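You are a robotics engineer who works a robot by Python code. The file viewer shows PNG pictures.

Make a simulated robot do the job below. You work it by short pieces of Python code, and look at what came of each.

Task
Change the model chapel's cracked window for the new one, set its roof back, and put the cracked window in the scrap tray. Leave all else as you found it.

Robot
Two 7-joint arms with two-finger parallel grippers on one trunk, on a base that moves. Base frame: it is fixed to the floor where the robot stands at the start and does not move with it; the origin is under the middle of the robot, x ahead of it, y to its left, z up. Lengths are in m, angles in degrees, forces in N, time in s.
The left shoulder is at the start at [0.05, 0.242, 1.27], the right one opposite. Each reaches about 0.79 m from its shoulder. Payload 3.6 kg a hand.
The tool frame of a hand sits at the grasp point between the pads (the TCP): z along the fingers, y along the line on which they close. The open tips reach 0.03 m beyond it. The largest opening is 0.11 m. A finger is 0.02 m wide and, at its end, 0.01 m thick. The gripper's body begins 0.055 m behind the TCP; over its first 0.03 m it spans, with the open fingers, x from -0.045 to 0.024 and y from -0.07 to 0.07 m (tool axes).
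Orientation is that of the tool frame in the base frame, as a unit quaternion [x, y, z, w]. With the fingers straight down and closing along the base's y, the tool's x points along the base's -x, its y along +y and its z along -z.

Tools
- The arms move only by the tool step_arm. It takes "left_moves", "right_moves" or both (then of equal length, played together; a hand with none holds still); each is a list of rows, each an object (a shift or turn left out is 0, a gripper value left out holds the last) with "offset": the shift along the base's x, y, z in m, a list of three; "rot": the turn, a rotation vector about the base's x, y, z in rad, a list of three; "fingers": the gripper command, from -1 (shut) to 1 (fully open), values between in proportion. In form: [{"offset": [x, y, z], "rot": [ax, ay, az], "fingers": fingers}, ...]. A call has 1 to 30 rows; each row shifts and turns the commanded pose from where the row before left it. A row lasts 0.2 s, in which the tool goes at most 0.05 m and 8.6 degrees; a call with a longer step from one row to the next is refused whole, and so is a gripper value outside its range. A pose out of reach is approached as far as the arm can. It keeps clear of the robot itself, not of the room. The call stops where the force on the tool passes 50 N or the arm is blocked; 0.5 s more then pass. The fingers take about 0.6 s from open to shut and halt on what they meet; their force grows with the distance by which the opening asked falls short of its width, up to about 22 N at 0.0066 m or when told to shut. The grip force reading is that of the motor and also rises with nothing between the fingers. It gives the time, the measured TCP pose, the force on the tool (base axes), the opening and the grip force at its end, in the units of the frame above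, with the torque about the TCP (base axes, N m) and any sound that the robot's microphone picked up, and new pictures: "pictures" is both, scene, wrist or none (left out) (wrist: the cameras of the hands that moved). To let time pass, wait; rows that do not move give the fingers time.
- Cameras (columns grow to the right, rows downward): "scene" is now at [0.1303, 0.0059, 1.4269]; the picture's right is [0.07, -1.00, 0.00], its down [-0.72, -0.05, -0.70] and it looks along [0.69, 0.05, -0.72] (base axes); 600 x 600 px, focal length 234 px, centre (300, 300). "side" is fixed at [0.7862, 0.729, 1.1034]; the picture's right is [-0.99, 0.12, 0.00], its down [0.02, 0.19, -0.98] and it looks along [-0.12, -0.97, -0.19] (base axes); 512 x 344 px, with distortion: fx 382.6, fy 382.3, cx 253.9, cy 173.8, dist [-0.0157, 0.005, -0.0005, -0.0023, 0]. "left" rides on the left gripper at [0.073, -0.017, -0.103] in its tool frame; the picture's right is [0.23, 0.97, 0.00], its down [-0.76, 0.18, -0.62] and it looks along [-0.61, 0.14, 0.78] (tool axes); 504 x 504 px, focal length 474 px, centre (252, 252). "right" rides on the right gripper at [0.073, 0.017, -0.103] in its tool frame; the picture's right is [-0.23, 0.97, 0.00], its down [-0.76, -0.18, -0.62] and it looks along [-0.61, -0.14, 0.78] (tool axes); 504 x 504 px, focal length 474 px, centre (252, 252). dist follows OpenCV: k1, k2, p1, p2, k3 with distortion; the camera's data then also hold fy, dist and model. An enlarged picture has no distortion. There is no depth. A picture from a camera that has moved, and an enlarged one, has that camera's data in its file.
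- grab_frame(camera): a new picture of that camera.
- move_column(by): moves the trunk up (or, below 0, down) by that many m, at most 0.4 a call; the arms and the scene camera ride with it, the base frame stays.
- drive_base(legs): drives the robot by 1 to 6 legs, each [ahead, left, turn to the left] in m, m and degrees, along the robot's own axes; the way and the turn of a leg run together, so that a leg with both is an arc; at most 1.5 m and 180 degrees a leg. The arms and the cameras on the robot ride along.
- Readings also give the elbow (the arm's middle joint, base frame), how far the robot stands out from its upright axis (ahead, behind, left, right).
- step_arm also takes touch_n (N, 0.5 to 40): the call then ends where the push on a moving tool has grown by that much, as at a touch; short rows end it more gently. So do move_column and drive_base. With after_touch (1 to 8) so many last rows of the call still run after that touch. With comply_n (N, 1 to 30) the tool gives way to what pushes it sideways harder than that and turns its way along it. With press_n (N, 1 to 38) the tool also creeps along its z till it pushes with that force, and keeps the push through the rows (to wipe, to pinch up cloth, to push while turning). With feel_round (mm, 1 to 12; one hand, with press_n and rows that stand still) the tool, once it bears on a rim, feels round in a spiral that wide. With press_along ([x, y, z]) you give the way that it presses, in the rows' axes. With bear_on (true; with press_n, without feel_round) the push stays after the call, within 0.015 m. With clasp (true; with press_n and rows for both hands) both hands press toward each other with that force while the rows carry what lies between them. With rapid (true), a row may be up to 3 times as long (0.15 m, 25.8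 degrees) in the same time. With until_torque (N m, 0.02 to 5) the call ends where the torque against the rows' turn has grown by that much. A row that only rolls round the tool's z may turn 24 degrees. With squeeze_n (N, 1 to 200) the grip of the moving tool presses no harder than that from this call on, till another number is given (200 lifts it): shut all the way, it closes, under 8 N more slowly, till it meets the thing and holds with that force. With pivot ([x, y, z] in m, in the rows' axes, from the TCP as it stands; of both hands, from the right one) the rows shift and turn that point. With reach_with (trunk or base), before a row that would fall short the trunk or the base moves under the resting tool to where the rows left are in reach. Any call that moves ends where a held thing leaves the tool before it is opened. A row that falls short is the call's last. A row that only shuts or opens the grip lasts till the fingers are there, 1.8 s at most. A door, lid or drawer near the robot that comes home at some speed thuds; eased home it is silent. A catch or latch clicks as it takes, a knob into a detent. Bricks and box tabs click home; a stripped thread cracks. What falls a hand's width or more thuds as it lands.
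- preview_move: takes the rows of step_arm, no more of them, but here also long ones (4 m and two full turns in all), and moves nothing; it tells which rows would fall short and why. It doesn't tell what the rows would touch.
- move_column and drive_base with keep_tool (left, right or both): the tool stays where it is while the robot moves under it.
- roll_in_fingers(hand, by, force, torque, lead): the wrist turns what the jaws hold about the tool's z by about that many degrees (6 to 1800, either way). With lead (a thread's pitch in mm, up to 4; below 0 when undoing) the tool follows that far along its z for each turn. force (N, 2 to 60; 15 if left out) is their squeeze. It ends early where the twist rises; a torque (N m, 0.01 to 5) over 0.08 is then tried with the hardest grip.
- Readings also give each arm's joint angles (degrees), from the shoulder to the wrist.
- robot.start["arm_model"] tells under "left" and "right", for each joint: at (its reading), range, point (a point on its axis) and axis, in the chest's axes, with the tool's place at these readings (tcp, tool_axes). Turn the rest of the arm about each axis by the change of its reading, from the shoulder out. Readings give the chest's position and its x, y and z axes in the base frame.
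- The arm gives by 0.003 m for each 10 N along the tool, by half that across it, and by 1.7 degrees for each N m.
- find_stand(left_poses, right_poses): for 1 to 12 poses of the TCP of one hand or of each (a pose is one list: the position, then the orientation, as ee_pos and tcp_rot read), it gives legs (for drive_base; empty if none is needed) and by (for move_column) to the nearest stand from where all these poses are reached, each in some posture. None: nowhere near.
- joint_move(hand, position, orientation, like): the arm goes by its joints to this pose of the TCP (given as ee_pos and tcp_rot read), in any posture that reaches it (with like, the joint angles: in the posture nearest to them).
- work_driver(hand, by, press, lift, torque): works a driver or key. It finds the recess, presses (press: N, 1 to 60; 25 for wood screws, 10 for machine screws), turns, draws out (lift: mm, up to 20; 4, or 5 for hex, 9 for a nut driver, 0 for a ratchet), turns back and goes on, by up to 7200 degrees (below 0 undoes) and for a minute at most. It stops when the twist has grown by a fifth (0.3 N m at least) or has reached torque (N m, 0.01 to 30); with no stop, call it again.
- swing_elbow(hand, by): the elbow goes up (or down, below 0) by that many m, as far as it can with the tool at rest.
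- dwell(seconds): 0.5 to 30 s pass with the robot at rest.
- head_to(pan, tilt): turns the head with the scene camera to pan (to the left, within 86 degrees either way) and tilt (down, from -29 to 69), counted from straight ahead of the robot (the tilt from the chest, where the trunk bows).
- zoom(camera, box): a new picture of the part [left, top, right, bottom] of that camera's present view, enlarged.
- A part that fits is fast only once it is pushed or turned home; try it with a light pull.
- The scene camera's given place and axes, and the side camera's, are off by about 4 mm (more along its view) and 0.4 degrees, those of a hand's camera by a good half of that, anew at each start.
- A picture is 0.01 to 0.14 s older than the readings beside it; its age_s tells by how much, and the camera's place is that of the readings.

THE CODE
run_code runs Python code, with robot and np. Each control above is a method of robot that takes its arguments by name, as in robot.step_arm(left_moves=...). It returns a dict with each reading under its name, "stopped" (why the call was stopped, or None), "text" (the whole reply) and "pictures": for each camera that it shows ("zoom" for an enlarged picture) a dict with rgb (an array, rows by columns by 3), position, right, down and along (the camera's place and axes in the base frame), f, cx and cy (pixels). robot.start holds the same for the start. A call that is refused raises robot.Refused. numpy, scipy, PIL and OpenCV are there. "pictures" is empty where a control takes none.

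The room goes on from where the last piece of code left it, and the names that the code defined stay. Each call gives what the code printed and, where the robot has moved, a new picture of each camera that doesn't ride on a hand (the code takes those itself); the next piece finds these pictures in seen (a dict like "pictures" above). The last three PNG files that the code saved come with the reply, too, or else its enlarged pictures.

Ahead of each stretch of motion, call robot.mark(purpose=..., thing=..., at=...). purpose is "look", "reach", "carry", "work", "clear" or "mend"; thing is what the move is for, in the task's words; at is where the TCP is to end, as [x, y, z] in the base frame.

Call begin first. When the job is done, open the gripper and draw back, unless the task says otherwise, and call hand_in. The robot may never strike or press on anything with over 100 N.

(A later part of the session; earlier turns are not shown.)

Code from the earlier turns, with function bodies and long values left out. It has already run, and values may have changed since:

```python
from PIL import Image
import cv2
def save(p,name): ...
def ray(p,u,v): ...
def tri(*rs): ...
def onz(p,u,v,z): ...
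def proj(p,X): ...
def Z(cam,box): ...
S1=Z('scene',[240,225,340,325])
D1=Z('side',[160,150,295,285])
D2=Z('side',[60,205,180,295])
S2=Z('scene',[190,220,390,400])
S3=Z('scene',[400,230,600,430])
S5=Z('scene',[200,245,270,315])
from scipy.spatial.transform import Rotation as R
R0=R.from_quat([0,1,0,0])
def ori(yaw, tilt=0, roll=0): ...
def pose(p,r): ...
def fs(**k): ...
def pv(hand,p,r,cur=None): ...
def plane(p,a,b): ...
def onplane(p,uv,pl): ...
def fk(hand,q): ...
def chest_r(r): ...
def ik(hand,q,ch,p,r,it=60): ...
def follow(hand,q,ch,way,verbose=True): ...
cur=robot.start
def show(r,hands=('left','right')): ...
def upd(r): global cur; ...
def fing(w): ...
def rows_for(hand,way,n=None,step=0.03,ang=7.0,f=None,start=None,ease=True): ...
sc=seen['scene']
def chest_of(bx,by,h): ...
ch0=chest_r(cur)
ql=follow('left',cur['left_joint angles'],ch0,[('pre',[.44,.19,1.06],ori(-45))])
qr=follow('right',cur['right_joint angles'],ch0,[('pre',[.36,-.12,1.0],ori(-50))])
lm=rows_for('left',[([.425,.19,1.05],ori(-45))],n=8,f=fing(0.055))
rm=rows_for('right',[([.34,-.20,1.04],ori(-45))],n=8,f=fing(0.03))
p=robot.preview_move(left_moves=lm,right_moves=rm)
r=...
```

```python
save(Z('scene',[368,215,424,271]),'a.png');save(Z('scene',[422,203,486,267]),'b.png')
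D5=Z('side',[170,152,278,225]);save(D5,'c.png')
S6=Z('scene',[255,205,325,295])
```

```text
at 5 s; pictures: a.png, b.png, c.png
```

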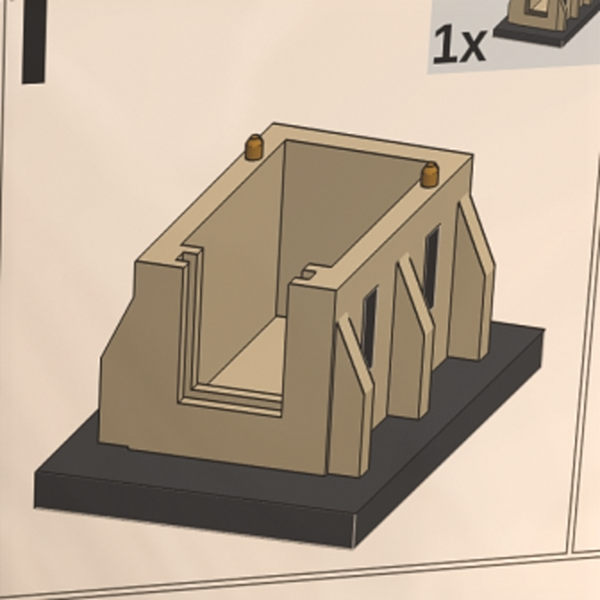

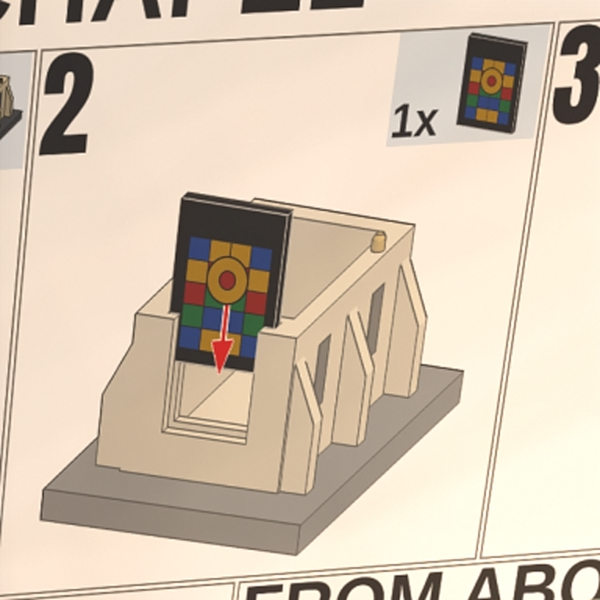

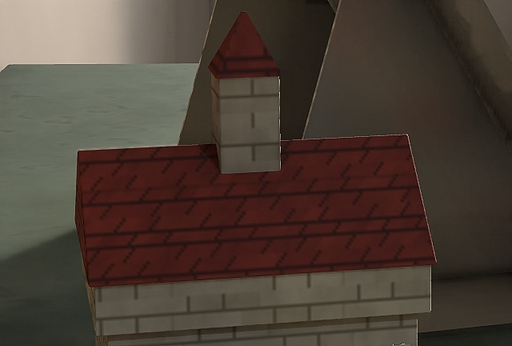

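```python
robot.mark(purpose='reach',thing="chapel's roof",at=[0.763,0.085,1.0])
r=upd(robot.drive_base(legs=[[0.249,0.158,-18.0]]));show(r);print(r['chest position'],r['chest axes'],r['stands out'],r['robot x, y, heading'])
def G(c): return robot.grab_frame(camera=c)['pictures'][c]
L1=G('left');save(L1,'a.png')
```

```text
t 8.5 stopped None
left [0.7315, 0.1625, 1.0499] ypr [-63.5    0.1   -0.06] F [-0.8, 0.2, -0.7] T [-0.02, 0.01, -0.01] w 0.0546 0.1 q [103.3, 46.2, -72.5, 119.0, 151.0, -134.3, 79.1] el [0.7173, 0.4394, 1.1572]
right [0.5301, -0.1805, 1.04] ypr [-62.77   0.2   -0.12] F [-0.2, 0.0, 0.0] T [-0.01, -0.02, -0.03] w 0.0307 0.0 q [124.9, 55.1, -94.1, 137.8, -104.8, 110.1, -88.6] el [0.3801, -0.4273, 1.22]
[0.3342, 0.094, 1.1409] [[0.9329, -0.3048, -0.1916], [0.3105, 0.9506, -0.0002], [0.1821, -0.0593, 0.9815]] [0.484, 0.311, 0.517, 0.544] [0.2702, 0.1123, -18.0]
at 8 s; pictures: scene, side, a.png
```

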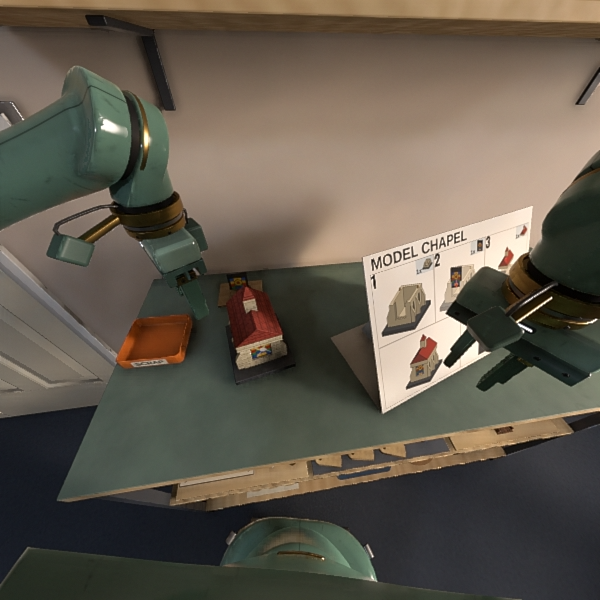

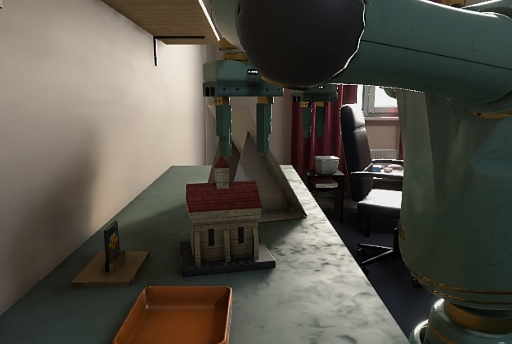

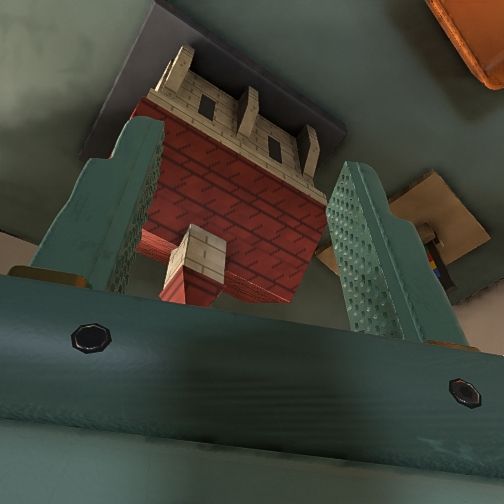

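```python
S7=Z('scene',[200,268,320,388]);save(S7,'a.png')
L2=Z('left',[110,80,350,320]);save(L2,'b.png')
D6=Z('side',[180,110,290,184]);save(D6,'c.png')
cur_L1=dict(cur)
print({k:v for k,v in L2.items() if k!='rgb'})
```

```text
{'position': array([0.683 , 0.2205, 1.153 ]), 'right': array([ 0.7693,  0.6388, -0.0034]), 'down': array([ 0.5017, -0.6009,  0.6223]), 'along': array([ 0.3955, -0.4804, -0.7828]), 'f': 995.8, 'cx': 298.2, 'cy': 361.2, 'age_s': 0.02}
at 8 s; pictures: a.png, b.png, c.png
```

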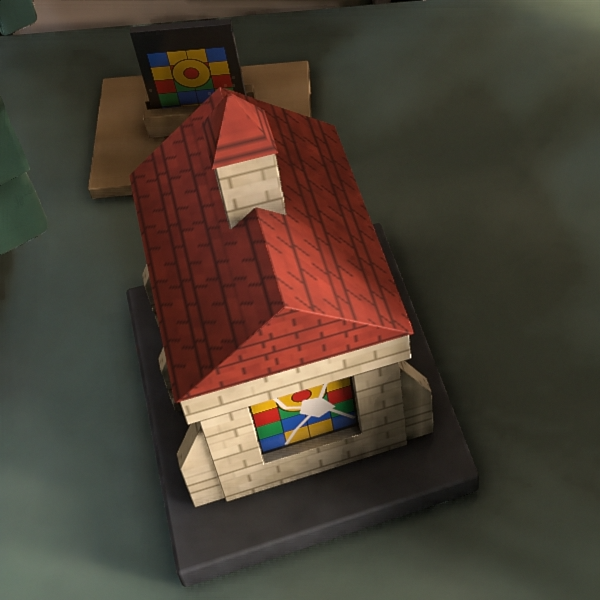

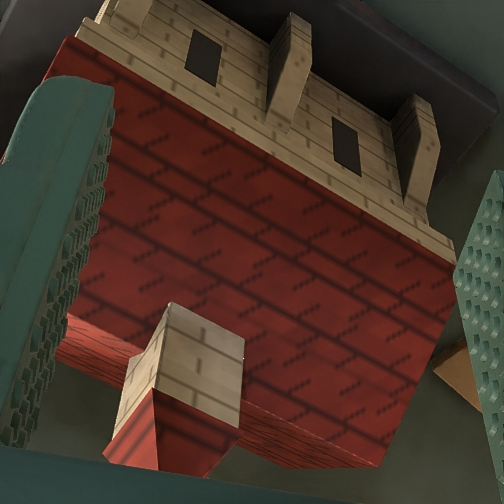

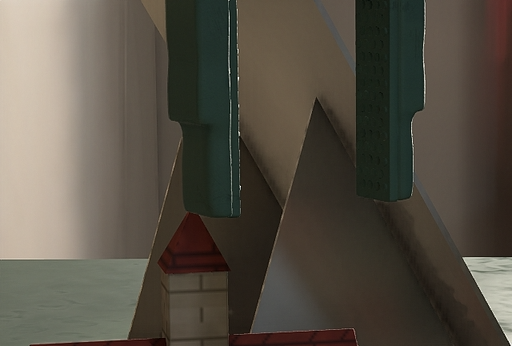

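```python
from scipy.optimize import least_squares
for p in (S1,S2,S3,S5,S6,S7):p['cam']='scene'
for p in (D1,D2,D5,D6):p['cam']='side'
for p in (L1,L2):p['cam']='left'
OBS={
'tip':[(S1,298,131),(D1,240,11),(S6,276,65),(D5,246,11),(S7,229,90)],
'eaveFL':[(S1,219,331),(D1,343,147),(S6,170,339),(D5,437,263),(S7,174,402),(L2,66,37)],
'eaveFR':[(S1,385,330),(S6,395,336),(S7,413,332)],
'eaveBL':[(S1,226,199),(D1,156,159),(S6,186,183),(D5,86,287),(S7,130,176)],
'ridgeF':[(S1,301,277),(D1,329,78),(S6,280,257),(D5,408,134),(S7,286,307)],
'ridgeB':[(D5,78,151),(S7,222,87),(L2,379,466),(D1,151,86)],
'capFL':[(S6,247,132),(S7,212,167),(D5,280,76),(L2,153,388)],
'capFR':[(S6,309,131),(S7,278,152),(L2,102,455)],
'capBL':[(D5,214,78),(L2,240,429)],
'twFL':[(S6,253,209),(S7,230,228),(D5,280,171),(L2,171,302)],
'twBL':[(D5,220,174),(L2,244,340)],
'holFL':[(S1,196,233),(D2,297,293),(S7,89,190),(S6,151,254)],
'holBL':[(S1,226,159),(D2,69,295),(S7,103,78),(L1,491,236)],
'holBR':[(S1,386,176),(D2,180,178),(S7,309,61)],
'nwFL':[(S1,252,118),(D2,206,97),(S7,131,33),(S6,223,100)],
'nwFR':[(S1,328,125),(D2,246,60),(S7,232,26),(S6,320,107)],
}
KNOWN={}
CAMS=['scene','side','left','right'];CAL={c:np.zeros(6) for c in CAMS}
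def corr(p,cal=None):
    c=(cal or CAL)[p['cam']];M=np.array([p['right'],p['down'],p['along']]).T
    u,_,vt=np.linalg.svd(M);M=u@vt
    M2=M@R.from_rotvec(c[3:]).as_matrix();q={k:v for k,v in p.items()}
    q['position']=np.array(p['position'])+M@c[:3];q['right'],q['down'],q['along']=M2.T;return q
def BA(verbose=True):
    names=[n for n in OBS if n not in KNOWN]
    X0=[tri(*[ray(p,u,v) for p,u,v in OBS[n]])[0] for n in names]
    sig={'scene':[.002,.002,.004,.004,.004,.004],'side':[.002,.002,.004,.004,.004,.004],'left':[.0012,.0012,.002,.0025,.0025,.0025],'right':[.0012,.0012,.002,.0025,.0025,.0025]}
    def res(x,rep=False):
        cal={c:x[6*i:6*i+6] for i,c in enumerate(CAMS)};out=[cal[c]/sig[c] for c in CAMS]
        P={**KNOWN,**dict(zip(names,x[24:].reshape(-1,3)))};cache={}
        for n in OBS:
            es=[]
            for p,u,v in OBS[n]:
                if id(p) not in cache:cache[id(p)]=corr(p,cal)
                q=cache[id(p)];d=np.linalg.norm(P[n]-q['position'])
                e=(proj(q,P[n])-[u,v]);out.append(e/np.hypot(1.5,0.0003*p['f']/d));es.append(np.linalg.norm(e)*d/p['f']*1e3)
            if rep:print(n,np.round(P[n],4),np.round(es,1))
        if rep:return cal,P
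        return np.concatenate(out)
    s=least_squares(res,np.r_[np.zeros(24),np.ravel(X0)],loss='soft_l1',x_scale=1e-3)
    cal,P=res(s.x,True);CAL.update(cal);print({c:np.round(np.r_[v[:3]*1e3,np.degrees(v[3:])],2) for c,v in cal.items()});return P
P=BA()
def ang(a,b):d=P[b]-P[a];return np.degrees(np.arctan2(d[1],d[0])),np.linalg.norm(d)
print(ang('ridgeF','ridgeB'),ang('eaveFL','eaveBL'),ang('eaveFR','eaveFL'),ang('nwFR','nwFL'),ang('holFL','holBL'),ang('holBR','holBL'),(P['ridgeF']+P['ridgeB'])/2,(P['capFR']+P['capBL'])/2)
def toolpt(st,h,v):return np.array(st[h+'_ee_pos'])+R.from_quat(st[h+'_tcp_rot']).apply(v)
def draw(p,pts,name,lines=()):
    im=p['rgb'].copy();q=corr(p)
    im=cv2.resize(im,None,fx=2,fy=2,interpolation=cv2.INTER_CUBIC)
    for X in pts:
        u,v=proj(q,X)*2;cv2.circle(im,(int(round(u)),int(round(v))),2,(0,255,255),-1)
    for a,b in lines:
        cv2.line(im,tuple(int(round(x)) for x in proj(q,a)*2),tuple(int(round(x)) for x in proj(q,b)*2),(255,0,255),1,cv2.LINE_AA)
    Image.fromarray(im).save(name)
def fpts(st,h):
    w=st[h+'_grip_width']/2
    return [toolpt(st,h,[x,s*(w+t),0.03]) for x in(-.01,.01) for s in(-1,1) for t in(0,.01)]
draw(D6,fpts(cur,'left'),'a.png');draw(L1,fpts(cur,'left'),'b.png')
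```

```text
tip [0.7616 0.0807 1.0088] [0.9 0.3 0.7 0.8 1.6]
eaveFL [0.6963 0.1192 0.9228] [1.  0.8 0.4 0.2 0.7 0.2]
eaveFR [0.7066 0.0287 0.9221] [0.7 0.2 0.2]
eaveBL [0.818  0.1323 0.9221] [0.3 0.8 0.6 0.4 1.2]
ridgeF [0.7008 0.0737 0.96  ] [0.7 0.4 0.1 0.1 0.2]
ridgeB [0.8223 0.0871 0.9596] [0.2 0.5 0.4 0.5]
capFL [0.7492 0.0915 0.9862] [0.3 0.2 0.3 0.1]
capFR [0.7514 0.0672 0.9864] [0.2 0.2 0.1]
capBL [0.7718 0.0936 0.986 ] [1.3 0.4]
twFL [0.75   0.0906 0.9511] [0.3 0.2 0.3 0.2]
twBL [0.7716 0.0925 0.9509] [0. 0.]
holFL [0.9061 0.1721 0.8275] [0.1 0.2 0.4 0.9]
holBL [0.9956 0.164  0.8283] [0.4 0.1 0.5 1. ]
holBR [0.9844 0.044  0.8276] [0.7 0.3 0.3]
nwFL [0.9453 0.1341 0.8979] [0.6 0.3 0.4 0.6]
nwFR [0.9409 0.0823 0.8974] [0.2 0.3 0.4 0.7]
{'scene': array([ 2.69,  0.91, -0.3 , -0.2 ,  0.17, -0.43]), 'side': array([ 0.73,  1.76, -2.6 , -0.12,  0.01, -0.08]), 'left': array([ 0.9 ,  0.79, -0.8 , -0.06,  0.01,  0.07]), 'right': array([ 0., -0.,  0., -0., -0.,  0.])}
(np.float64(6.279192343128323), np.float64(0.12226871810106701)) (np.float64(6.153882445697422), np.float64(0.12244106778443324)) (np.float64(96.49106410301118), np.float64(0.0910772123381538)) (np.float64(85.12002506338347), np.float64(0.051998559042471366)) (np.float64(-5.147283664938999), np.float64(0.08987808941924333)) (np.float64(84.67336988535463), np.float64(0.12060122053762193)) [0.7615 0.0804 0.9598] [0.7616 0.0804 0.9862]
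at 8 s; pictures: a.png, b.png
```

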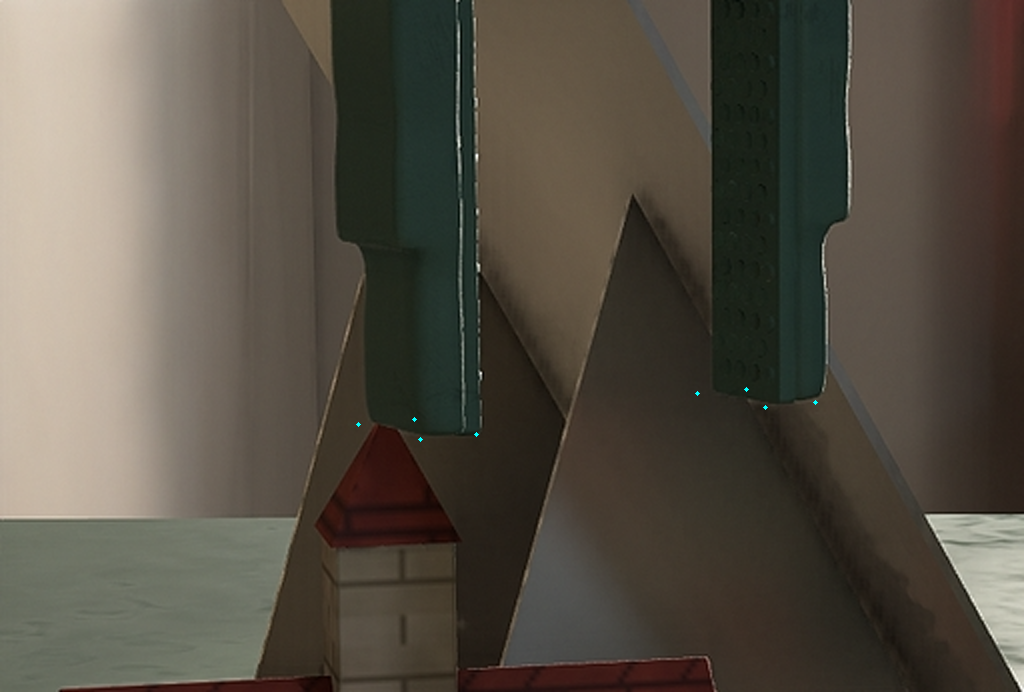

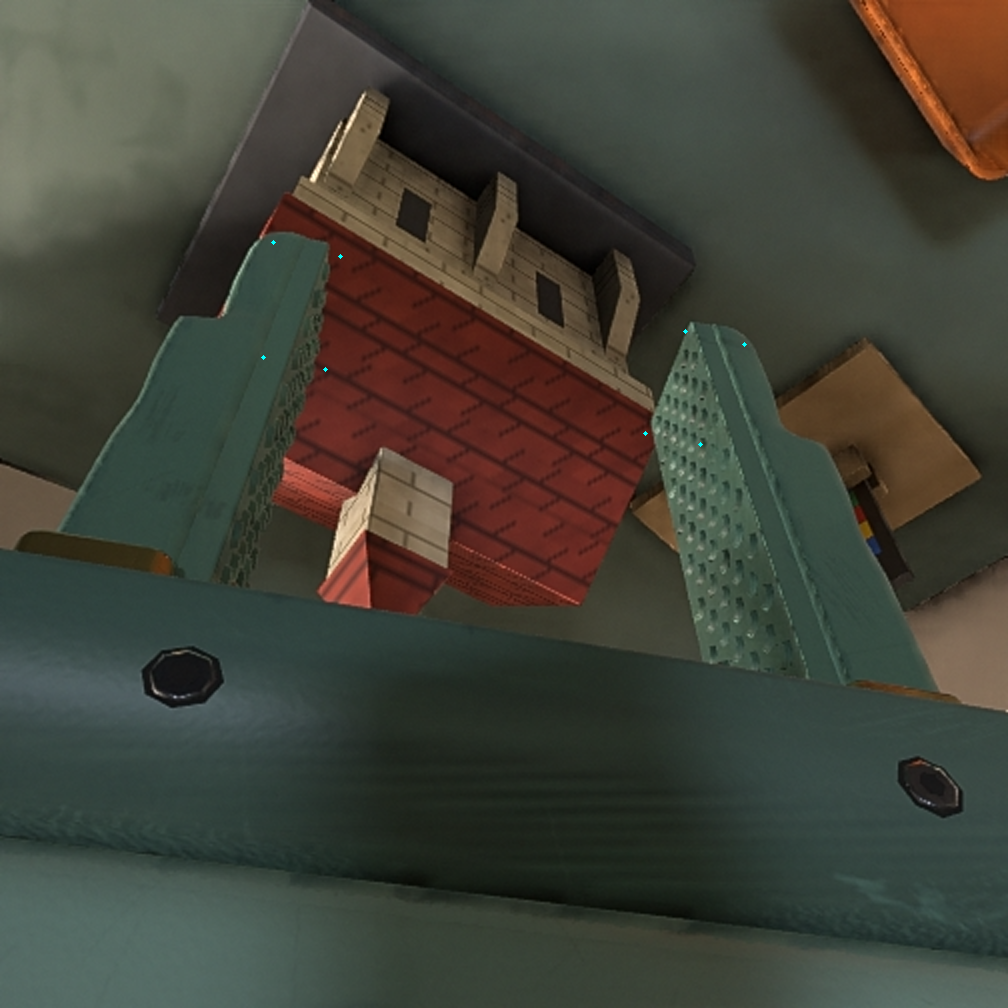

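```python
def anchor(name,st,h,sx,sy,obs):
    KNOWN[name]=toolpt(st,h,[sx*0.01,sy*(st[h+'_grip_width']/2+0.0012),0.03]);OBS[name]=obs
anchor('f1pp',cur_L1,'left',1,1,[(D6,239,217),(L1,346,160.5)])
anchor('f1pm',cur_L1,'left',1,-1,[(D6,389.5,201.5),(L1,164.5,121.5)])
anchor('f1mm',cur_L1,'left',-1,-1,[(D6,356,195.5)])
anchor('f1mp',cur_L1,'left',-1,1,[(L1,326.5,212.5)])
OBS['baseFLb']=[(S1,196,486),(D1,379,302),(S7,182,587),(S6,142,556)]
OBS['skirtFL']=[(S6,174,374),(D5,431,311),(S7,186,425)]
OBS['holFLb']=[(D2,297,309),(S7,91,198),(S6,151,265)]
P=BA()
print(ang('ridgeF','ridgeB'),ang('eaveFL','eaveBL'),ang('eaveFR','eaveFL'),ang('nwFR','nwFL'),ang('holFL','holBL'),ang('holBR','holBL'),(P['ridgeF']+P['ridgeB'])/2,(P['capFR']+P['capBL'])/2)
def longrows(hand,way):
    pp=np.array(cur[hand+'_ee_pos']);rp=R.from_quat(cur[hand+'_tcp_rot']);rows=[]
    for p,r in way:
        rows.append({'offset':[float(x) for x in np.array(p)-pp],'rot':[float(x) for x in (r*rp.inv()).as_rotvec()]});pp=np.array(p);rp=r
    return rows
def prev(hand,way): print(robot.preview_move(**{hand+'_moves':longrows(hand,way)})['text'])
o=ori(-83.7)
prev('left',[([.762,.08,1.045],o),([.762,.08,.995],o),([.762,.08,1.03],o),([.965,.275,1.0],o),([.965,.275,.91],o),([.965,.275,.97],o),([.946,.108,.95],ori(-95)),([.946,.108,.915],ori(-95)),([.946,.108,.95],ori(-95)),([.88,.10,1.03],ori(-92)),([.708,.074,1.03],o),([.708,.074,.935],o)])
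prev('right',[([.58,0.02,1.02],ori(-75)),([.708,.074,.99],o),([.708,.074,.935],o),([.708,.074,1.02],o),([.58,0.0,1.03],ori(-75)),([.53,-.15,1.04],ori(-70))])
```

```text
tip [0.763  0.0791 1.0083] [0.9 0.3 0.7 0.8 1.6]
eaveFL [0.6976 0.1177 0.9222] [1.2 0.7 0.2 0.3 0.7 0.2]
eaveFR [0.7078 0.0273 0.9217] [0.7 0.2 0.2]
eaveBL [0.8196 0.1307 0.9214] [0.4 0.8 0.6 0.4 1.2]
ridgeF [0.7021 0.0722 0.9595] [0.8 0.5 0.2 0.2 0.2]
ridgeB [0.8239 0.0854 0.959 ] [0.2 0.5 0.4 0.5]
capFL [0.7506 0.0898 0.9856] [0.3 0.2 0.2 0.1]
capFR [0.7528 0.0655 0.9859] [0.2 0.3 0.1]
capBL [0.7733 0.0919 0.9854] [1.3 0.4]
twFL [0.7514 0.089  0.9506] [0.3 0.2 0.3 0.2]
twBL [0.773  0.0909 0.9503] [0. 0.]
holFL [0.9079 0.1705 0.8266] [0.3 0.1 0.5 0.7]
holBL [0.9977 0.1623 0.8272] [0.4 0.2 0.5 1. ]
holBR [0.9865 0.0421 0.8265] [0.7 0.1 0.4]
nwFL [0.9473 0.1323 0.8971] [0.7 0.3 0.4 0.6]
nwFR [0.9428 0.0805 0.8965] [0.1 0.2 0.5 0.7]
f1pp [0.7525 0.1842 1.0199] [0.1 0.2]
f1pm [0.7015 0.1588 1.0199] [0.3 0.1]
f1mm [0.7104 0.1409 1.0199] [0.1]
f1mp [0.7614 0.1663 1.0199] [0.2]
baseFLb [0.6765 0.1354 0.8202] [0.9 0.4 0.3 0. ]
skirtFL [0.6989 0.1174 0.9039] [0.4 0.5 0.3]
holFLb [0.9081 0.1711 0.8199] [0.1 0.6 1. ]
{'scene': array([ 3.73,  0.12,  1.36, -0.21,  0.19, -0.32]), 'side': array([ 0.15,  1.87, -2.58, -0.14, -0.07, -0.07]), 'left': array([ 1.05,  2.17,  0.42, -0.06,  0.  ,  0.1 ]), 'right': array([ 0., -0., -0.,  0., -0., -0.])}
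(np.float64(6.161255804799748), np.float64(0.122466934876259)) (np.float64(6.067090912768475), np.float64(0.12265034557536046)) (np.float64(96.39707800869566), np.float64(0.09103997871869805)) (np.float64(85.09285584535783), np.float64(0.05201551699129193)) (np.float64(-5.187727782055017), np.float64(0.09018744469683608)) (np.float64(84.64479967499719), np.float64(0.12073156574621897)) [0.763  0.0788 0.9593] [0.763  0.0787 0.9856]
every row is in reach
right hand would fall short: row 3 (row 3: the arm would meet the other arm; short by 0.032 m and 0.0 degrees; another posture of the arm reaches the last pose; with reach_with the robot looks for a place from which the rows are in reach)
at 8 s; pictures: scene, side
```

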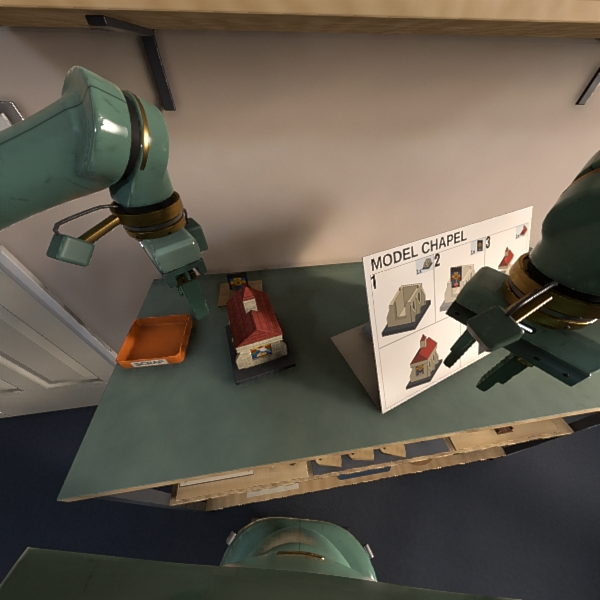

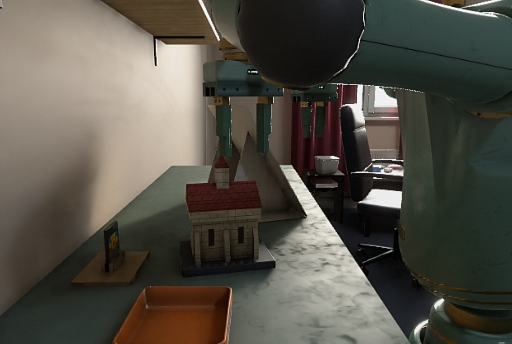

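```python
OC=ori(-83.8)
def go(hand,way,f=None,n=None,step=0.03,ang=7.0,extra=(),ease=True,**kw):
    rows=rows_for(hand,way,n=n,step=step,ang=ang,f=f,ease=ease)+list(extra)
    r=upd(robot.step_arm(**{hand+'_moves':rows},**kw));show(r,(hand,));return r
def ZZ(cam,box):
    p=Z(cam,box);p['cam']=cam;return p
def GG(cam):
    p=G(cam);p['cam']=cam;return p
robot.mark(purpose='reach',thing="chapel's roof (by its steeple)",at=[0.763,0.0788,0.995])
go('left',[([.7597,.109,1.018],OC),([.763,.0788,.995],OC)],step=0.02,ang=5)
L3=GG('left');draw(L3,[P[k] for k in('tip','capFL','capBL','twFL','twBL','eaveFL','eaveBL')]+fpts(cur,'left'),'a.png')
D7=ZZ('side',[170,140,280,214]);draw(D7,fpts(cur,'left'),'b.png')
```

```text
t 10.3 stopped None
left [0.7624, 0.0787, 0.9934] ypr [-84.    -0.15  -0.17] F [-0.4, 1.2, 0.3] T [0.01, 0.0, 0.03] w 0.0546 0.0 q [92.8, 30.5, -71.1, 105.0, 136.7, -134.3, 56.9] el [0.7389, 0.3596, 1.1058]
left joints allow a turn about the tool's z of : [250.0, -170.0]
at 10 s; pictures: scene, side, a.png, b.png
```

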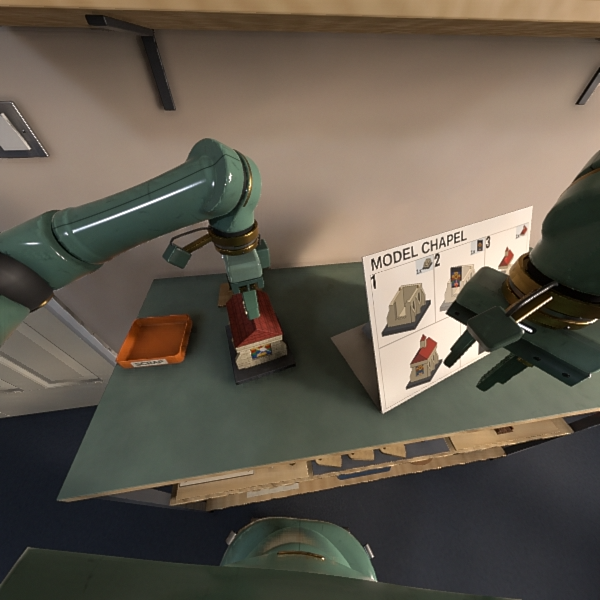

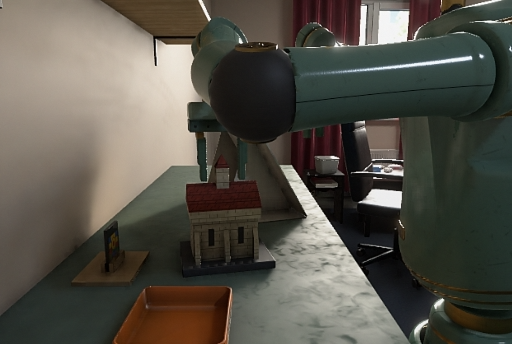

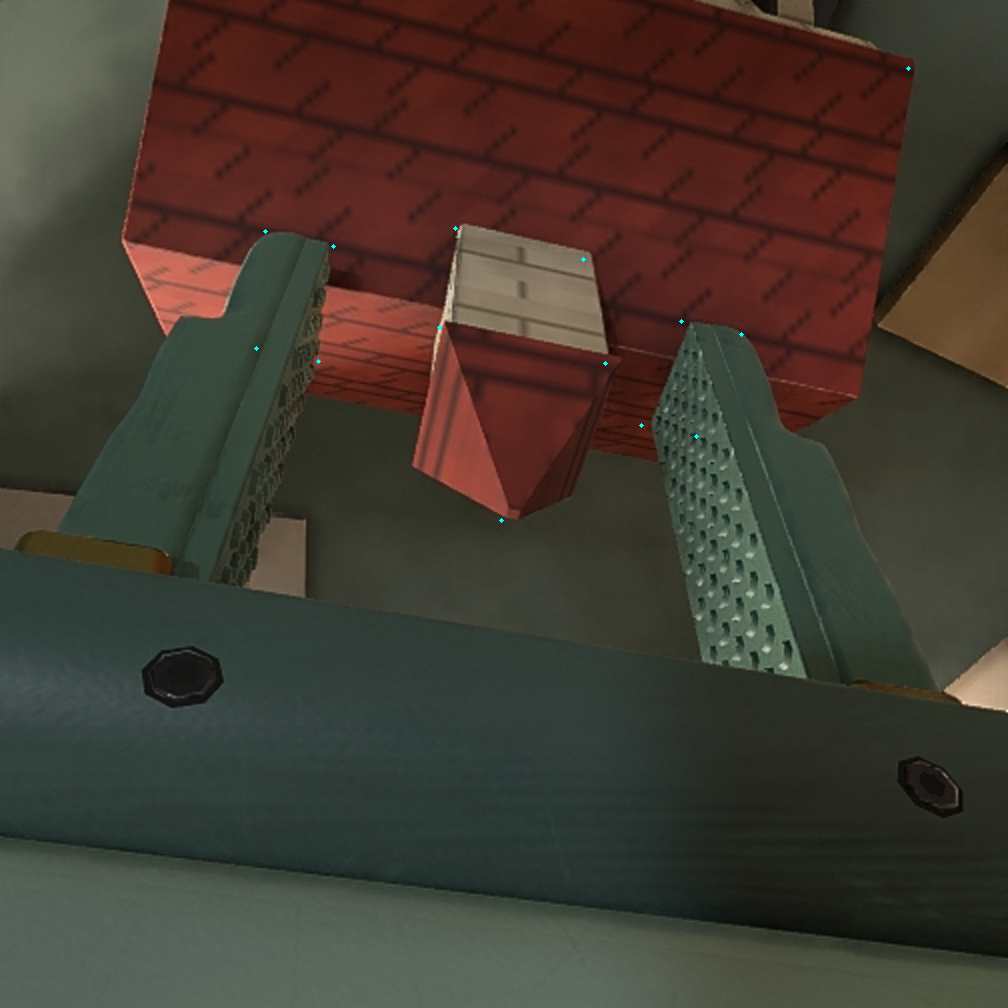

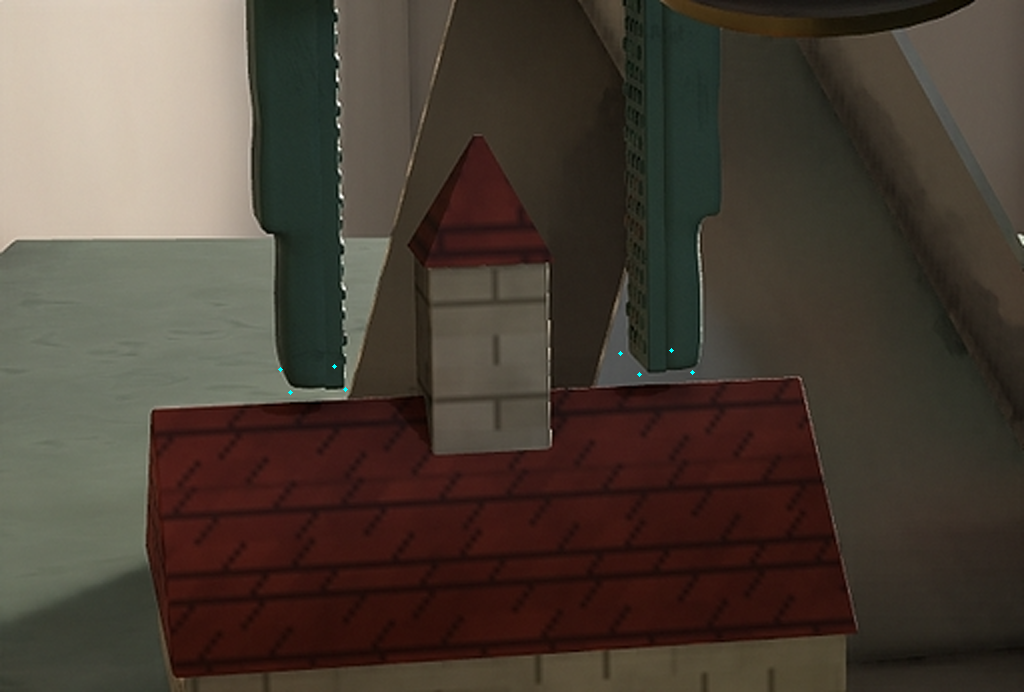

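```python
cur_L3=dict(cur)
r=upd(robot.step_arm(left_moves=[{'offset':[0.001,0.0003,0],'fingers':fing(0.035)},{'fingers':-1},{},{}],squeeze_n=18));show(r,('left',))
roof_grip=dict(cur)
L4=GG('left');save(L4,'a.png')
D8=ZZ('side',[165,165,295,285]);save(D8,'b.png')
```

```text
t 11.7 stopped None
left [0.7636, 0.0799, 0.995] ypr [-84.    -0.15  -0.17] F [2.6, 0.2, 1.3] T [0.05, -0.04, -0.03] w 0.033 17.3 q [92.9, 30.5, -71.0, 104.5, 136.8, -134.4, 56.6] el [0.7374, 0.3594, 1.1113]
left_mean force : [1.19, -0.25, 1.74]
right_mean force : [0.02, -0.12, 0.05]
left joints allow a turn about the tool's z of : [250.0, -170.0]
at 12 s; pictures: scene, side, a.png, b.png
```

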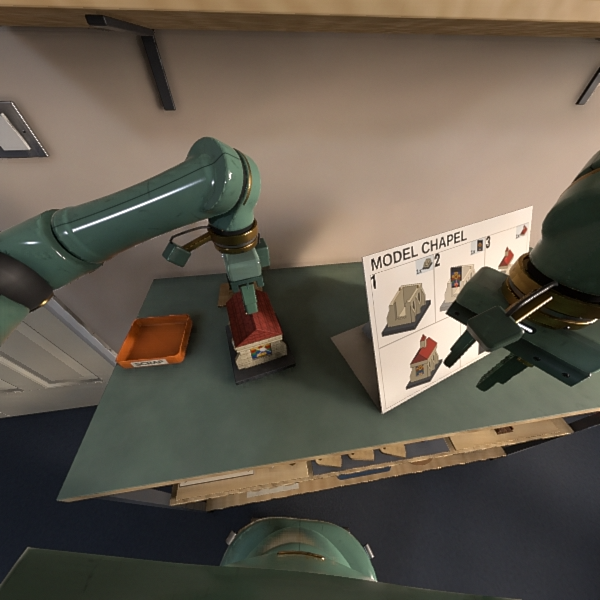

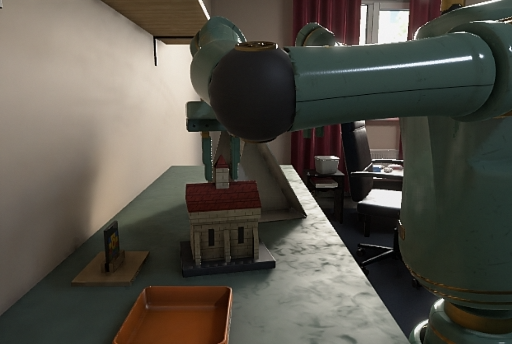

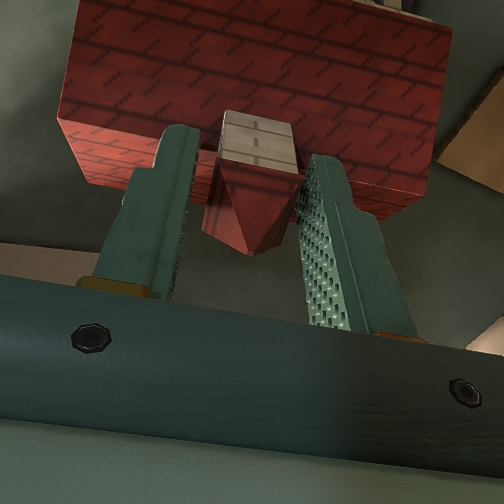

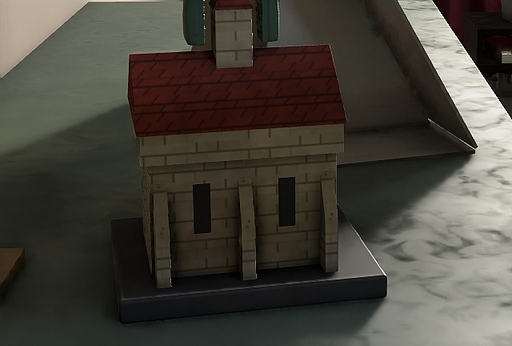

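```python
D9=ZZ('side',[180,145,265,202]);draw(D9,fpts(cur,'left'),'a.png')
L5=ZZ('left',[130,90,380,340]);draw(L5,fpts(cur,'left'),'b.png')
S8=ZZ('scene',[205,255,305,355]);save(S8,'c.png')
print(cur['text'])
z=robot.grab_frame(camera='left');print(z['text'])
```

```text
time: 11.7
left_ee_pos: [0.7636, 0.0799, 0.995]
left_tcp_rot: [0.669, 0.743, -0.002, 0.0]
left_contact_force: [2.6, 0.2, 1.3]
left_mean force: [1.19, -0.25, 1.74]
left_ft_torque: [0.05, -0.04, -0.03]
left_grip_width: 0.033
left_grip_force: 17.3
left_joint angles: [92.9, 30.5, -71.0, 104.5, 136.8, -134.4, 56.6]
left_elbow: [0.7374, 0.3594, 1.1113]
right_ee_pos: [0.5303, -0.1808, 1.0397]
right_tcp_rot: [0.521, 0.854, -0.001, -0.002]
right_contact_force: [-0.1, -0.1, -0.2]
right_mean force: [0.02, -0.12, 0.05]
right_ft_torque: [-0.01, 0.0, 0.0]
right_grip_width: 0.0307
right_grip_force: 0.1
right_joint angles: [124.9, 55.1, -94.1, 137.8, -104.8, 110.1, -88.5]
right_elbow: [0.3801, -0.4273, 1.22]
left joints allow a turn about the tool's z of: [250.0, -170.0]
trunk travel left (down, up): [-0.255, 0.509]
robot x, y, heading: [0.27, 0.1123, -18.0]
stands out: [0.543, 0.311, 0.445, 0.544]
chest position: [0.3343, 0.0936, 1.1408]
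chest axes: [[0.9329, -0.3046, -0.192], [0.3104, 0.9506, 0.0], [0.1825, -0.0596, 0.9814]]
head pan, tilt: [4.1, 45.8]
taken
at 12 s; pictures: a.png, b.png, c.png
```

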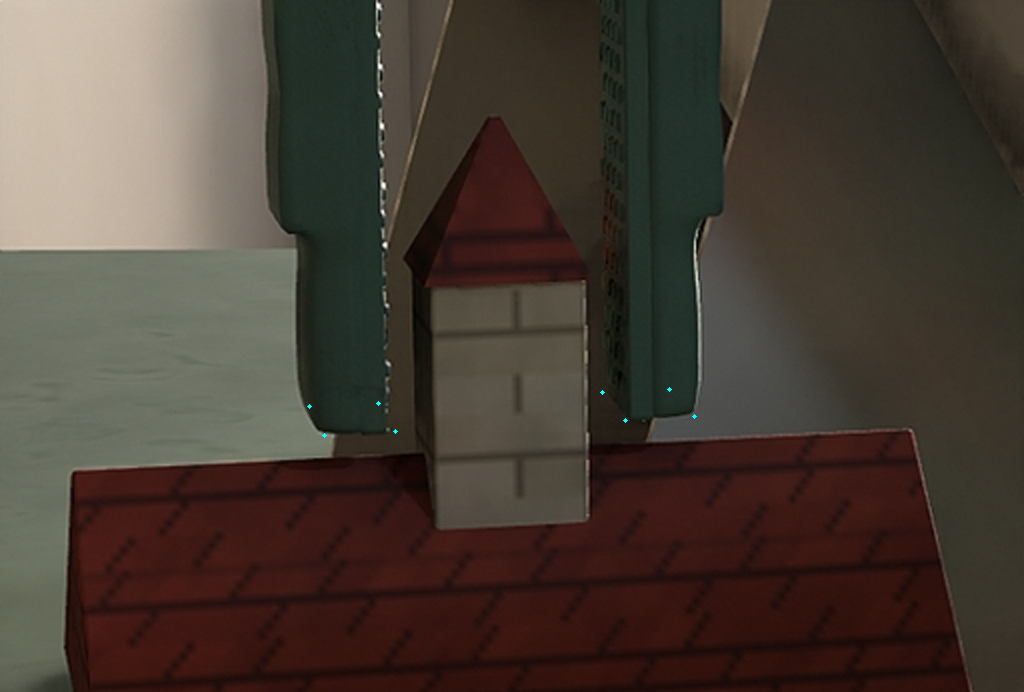

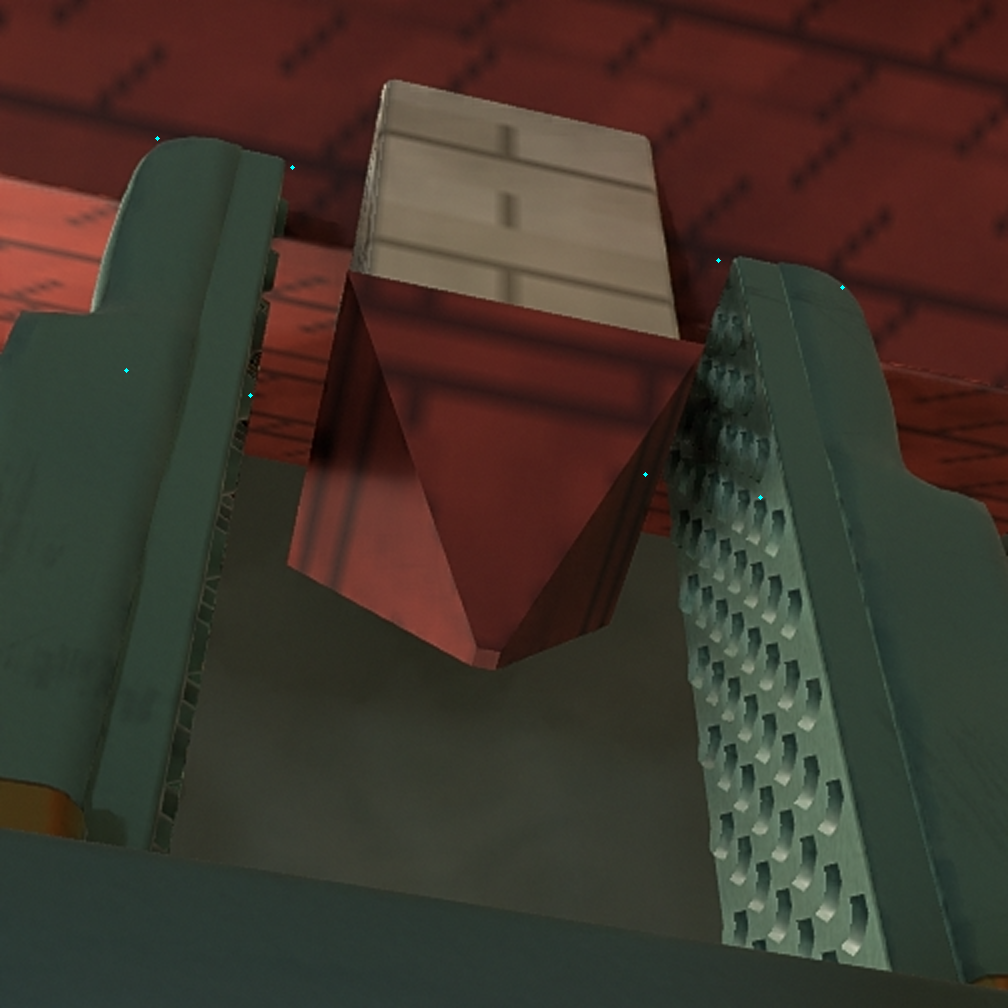

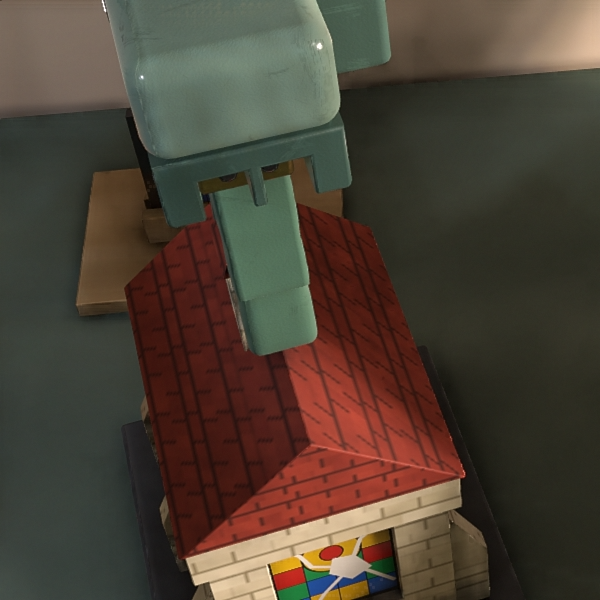

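```python
robot.mark(purpose='carry',thing="chapel's roof",at=[0.965,0.27,0.912])
r=upd(robot.step_arm(left_moves=[{'offset':[0,0,0.002]}]*2+[{'offset':[0,0,0.004]}]*2+[{},{}],touch_n=8));show(r,('left',))
D10=ZZ('side',[165,145,295,285]);save(D10,'a.png')
S9=ZZ('scene',[200,268,320,388]);save(S9,'b.png')
L6=GG('left');save(L6,'c.png')
```

```text
t 13.1 stopped None
left [0.7635, 0.0797, 1.0064] ypr [-84.    -0.07  -0.25] F [0.6, 0.1, -2.4] T [-0.01, -0.03, 0.02] w 0.033 16.4 q [95.3, 30.5, -71.7, 104.1, 139.0, -134.6, 56.9] el [0.7377, 0.3582, 1.1182]
left_mean force : [0.14, -0.11, -2.8]
right_mean force : [0.08, -0.28, -0.16]
left joints allow a turn about the tool's z of : [250.0, -170.0]
at 13 s; pictures: scene, side, a.png, b.png, c.png
```

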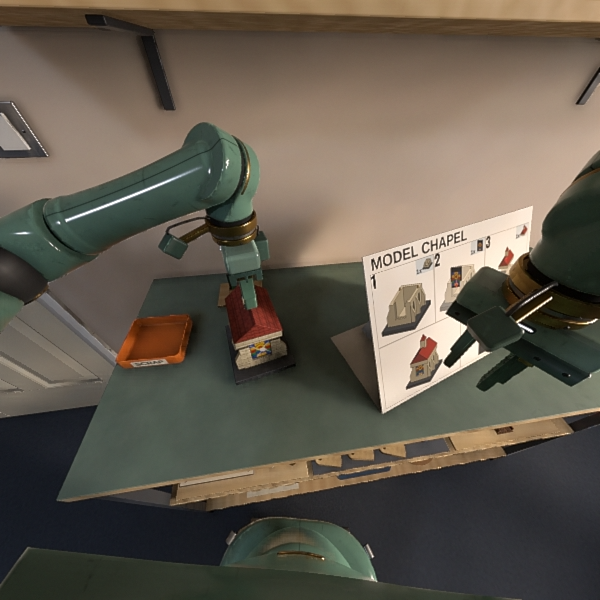

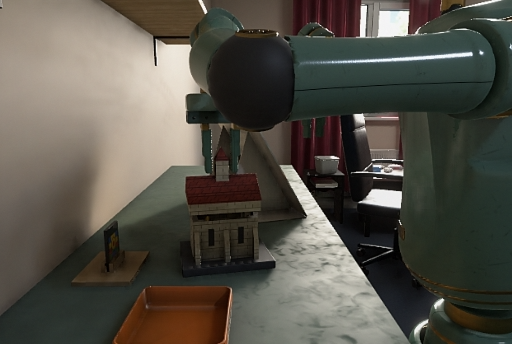

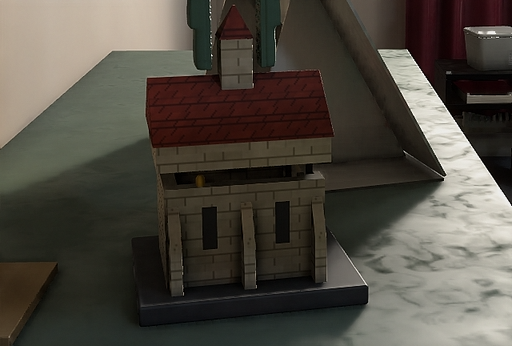

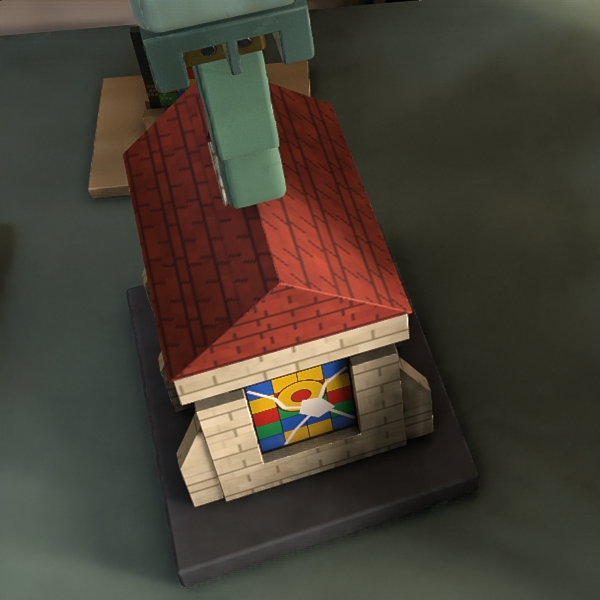

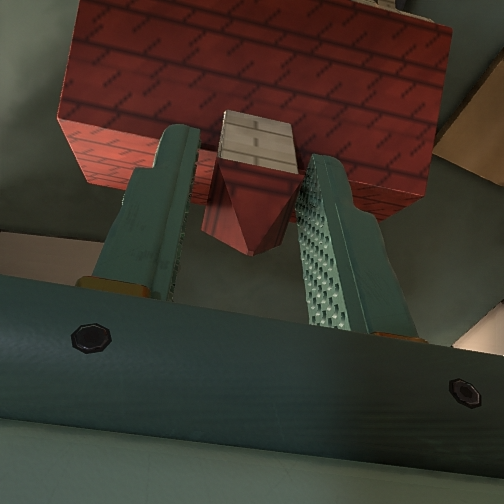

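```python
S10=ZZ('scene',[100,250,260,410])
park=np.array([0.975,0.262,0.82])
Rc=R.from_euler('z',6.2,degrees=True)
cs=[park+Rc.apply([sx*.061,sy*.046,0]) for sx,sy in((1,1),(1,-1),(-1,-1),(-1,1))]
draw(S10,[],'a.png',[(cs[i],cs[(i+1)%4]) for i in range(4)])
print('tray',[np.round(onz(corr(S5),*uv,0.85),3) for uv in [(218,128),(470,158),(395,320),(140,290)]])
print('table BL',onz(corr(S2),146,95,.82),onz(corr(S2),480,128,.82))
prev('left',[([.7635,.0797,1.03],OC),([.975,.262,1.0],OC),([.975,.262,.908],OC)])
```

```text
tray [array([0.888, 0.36 , 0.85 ]), array([0.875, 0.236, 0.85 ]), array([0.76 , 0.244, 0.85 ]), array([0.77 , 0.359, 0.85 ])]
table BL [1.0733 0.3588 0.82  ] [ 1.0263 -0.1604  0.82  ]
every row is in reach
at 13 s; pictures: scene, side, a.png
```

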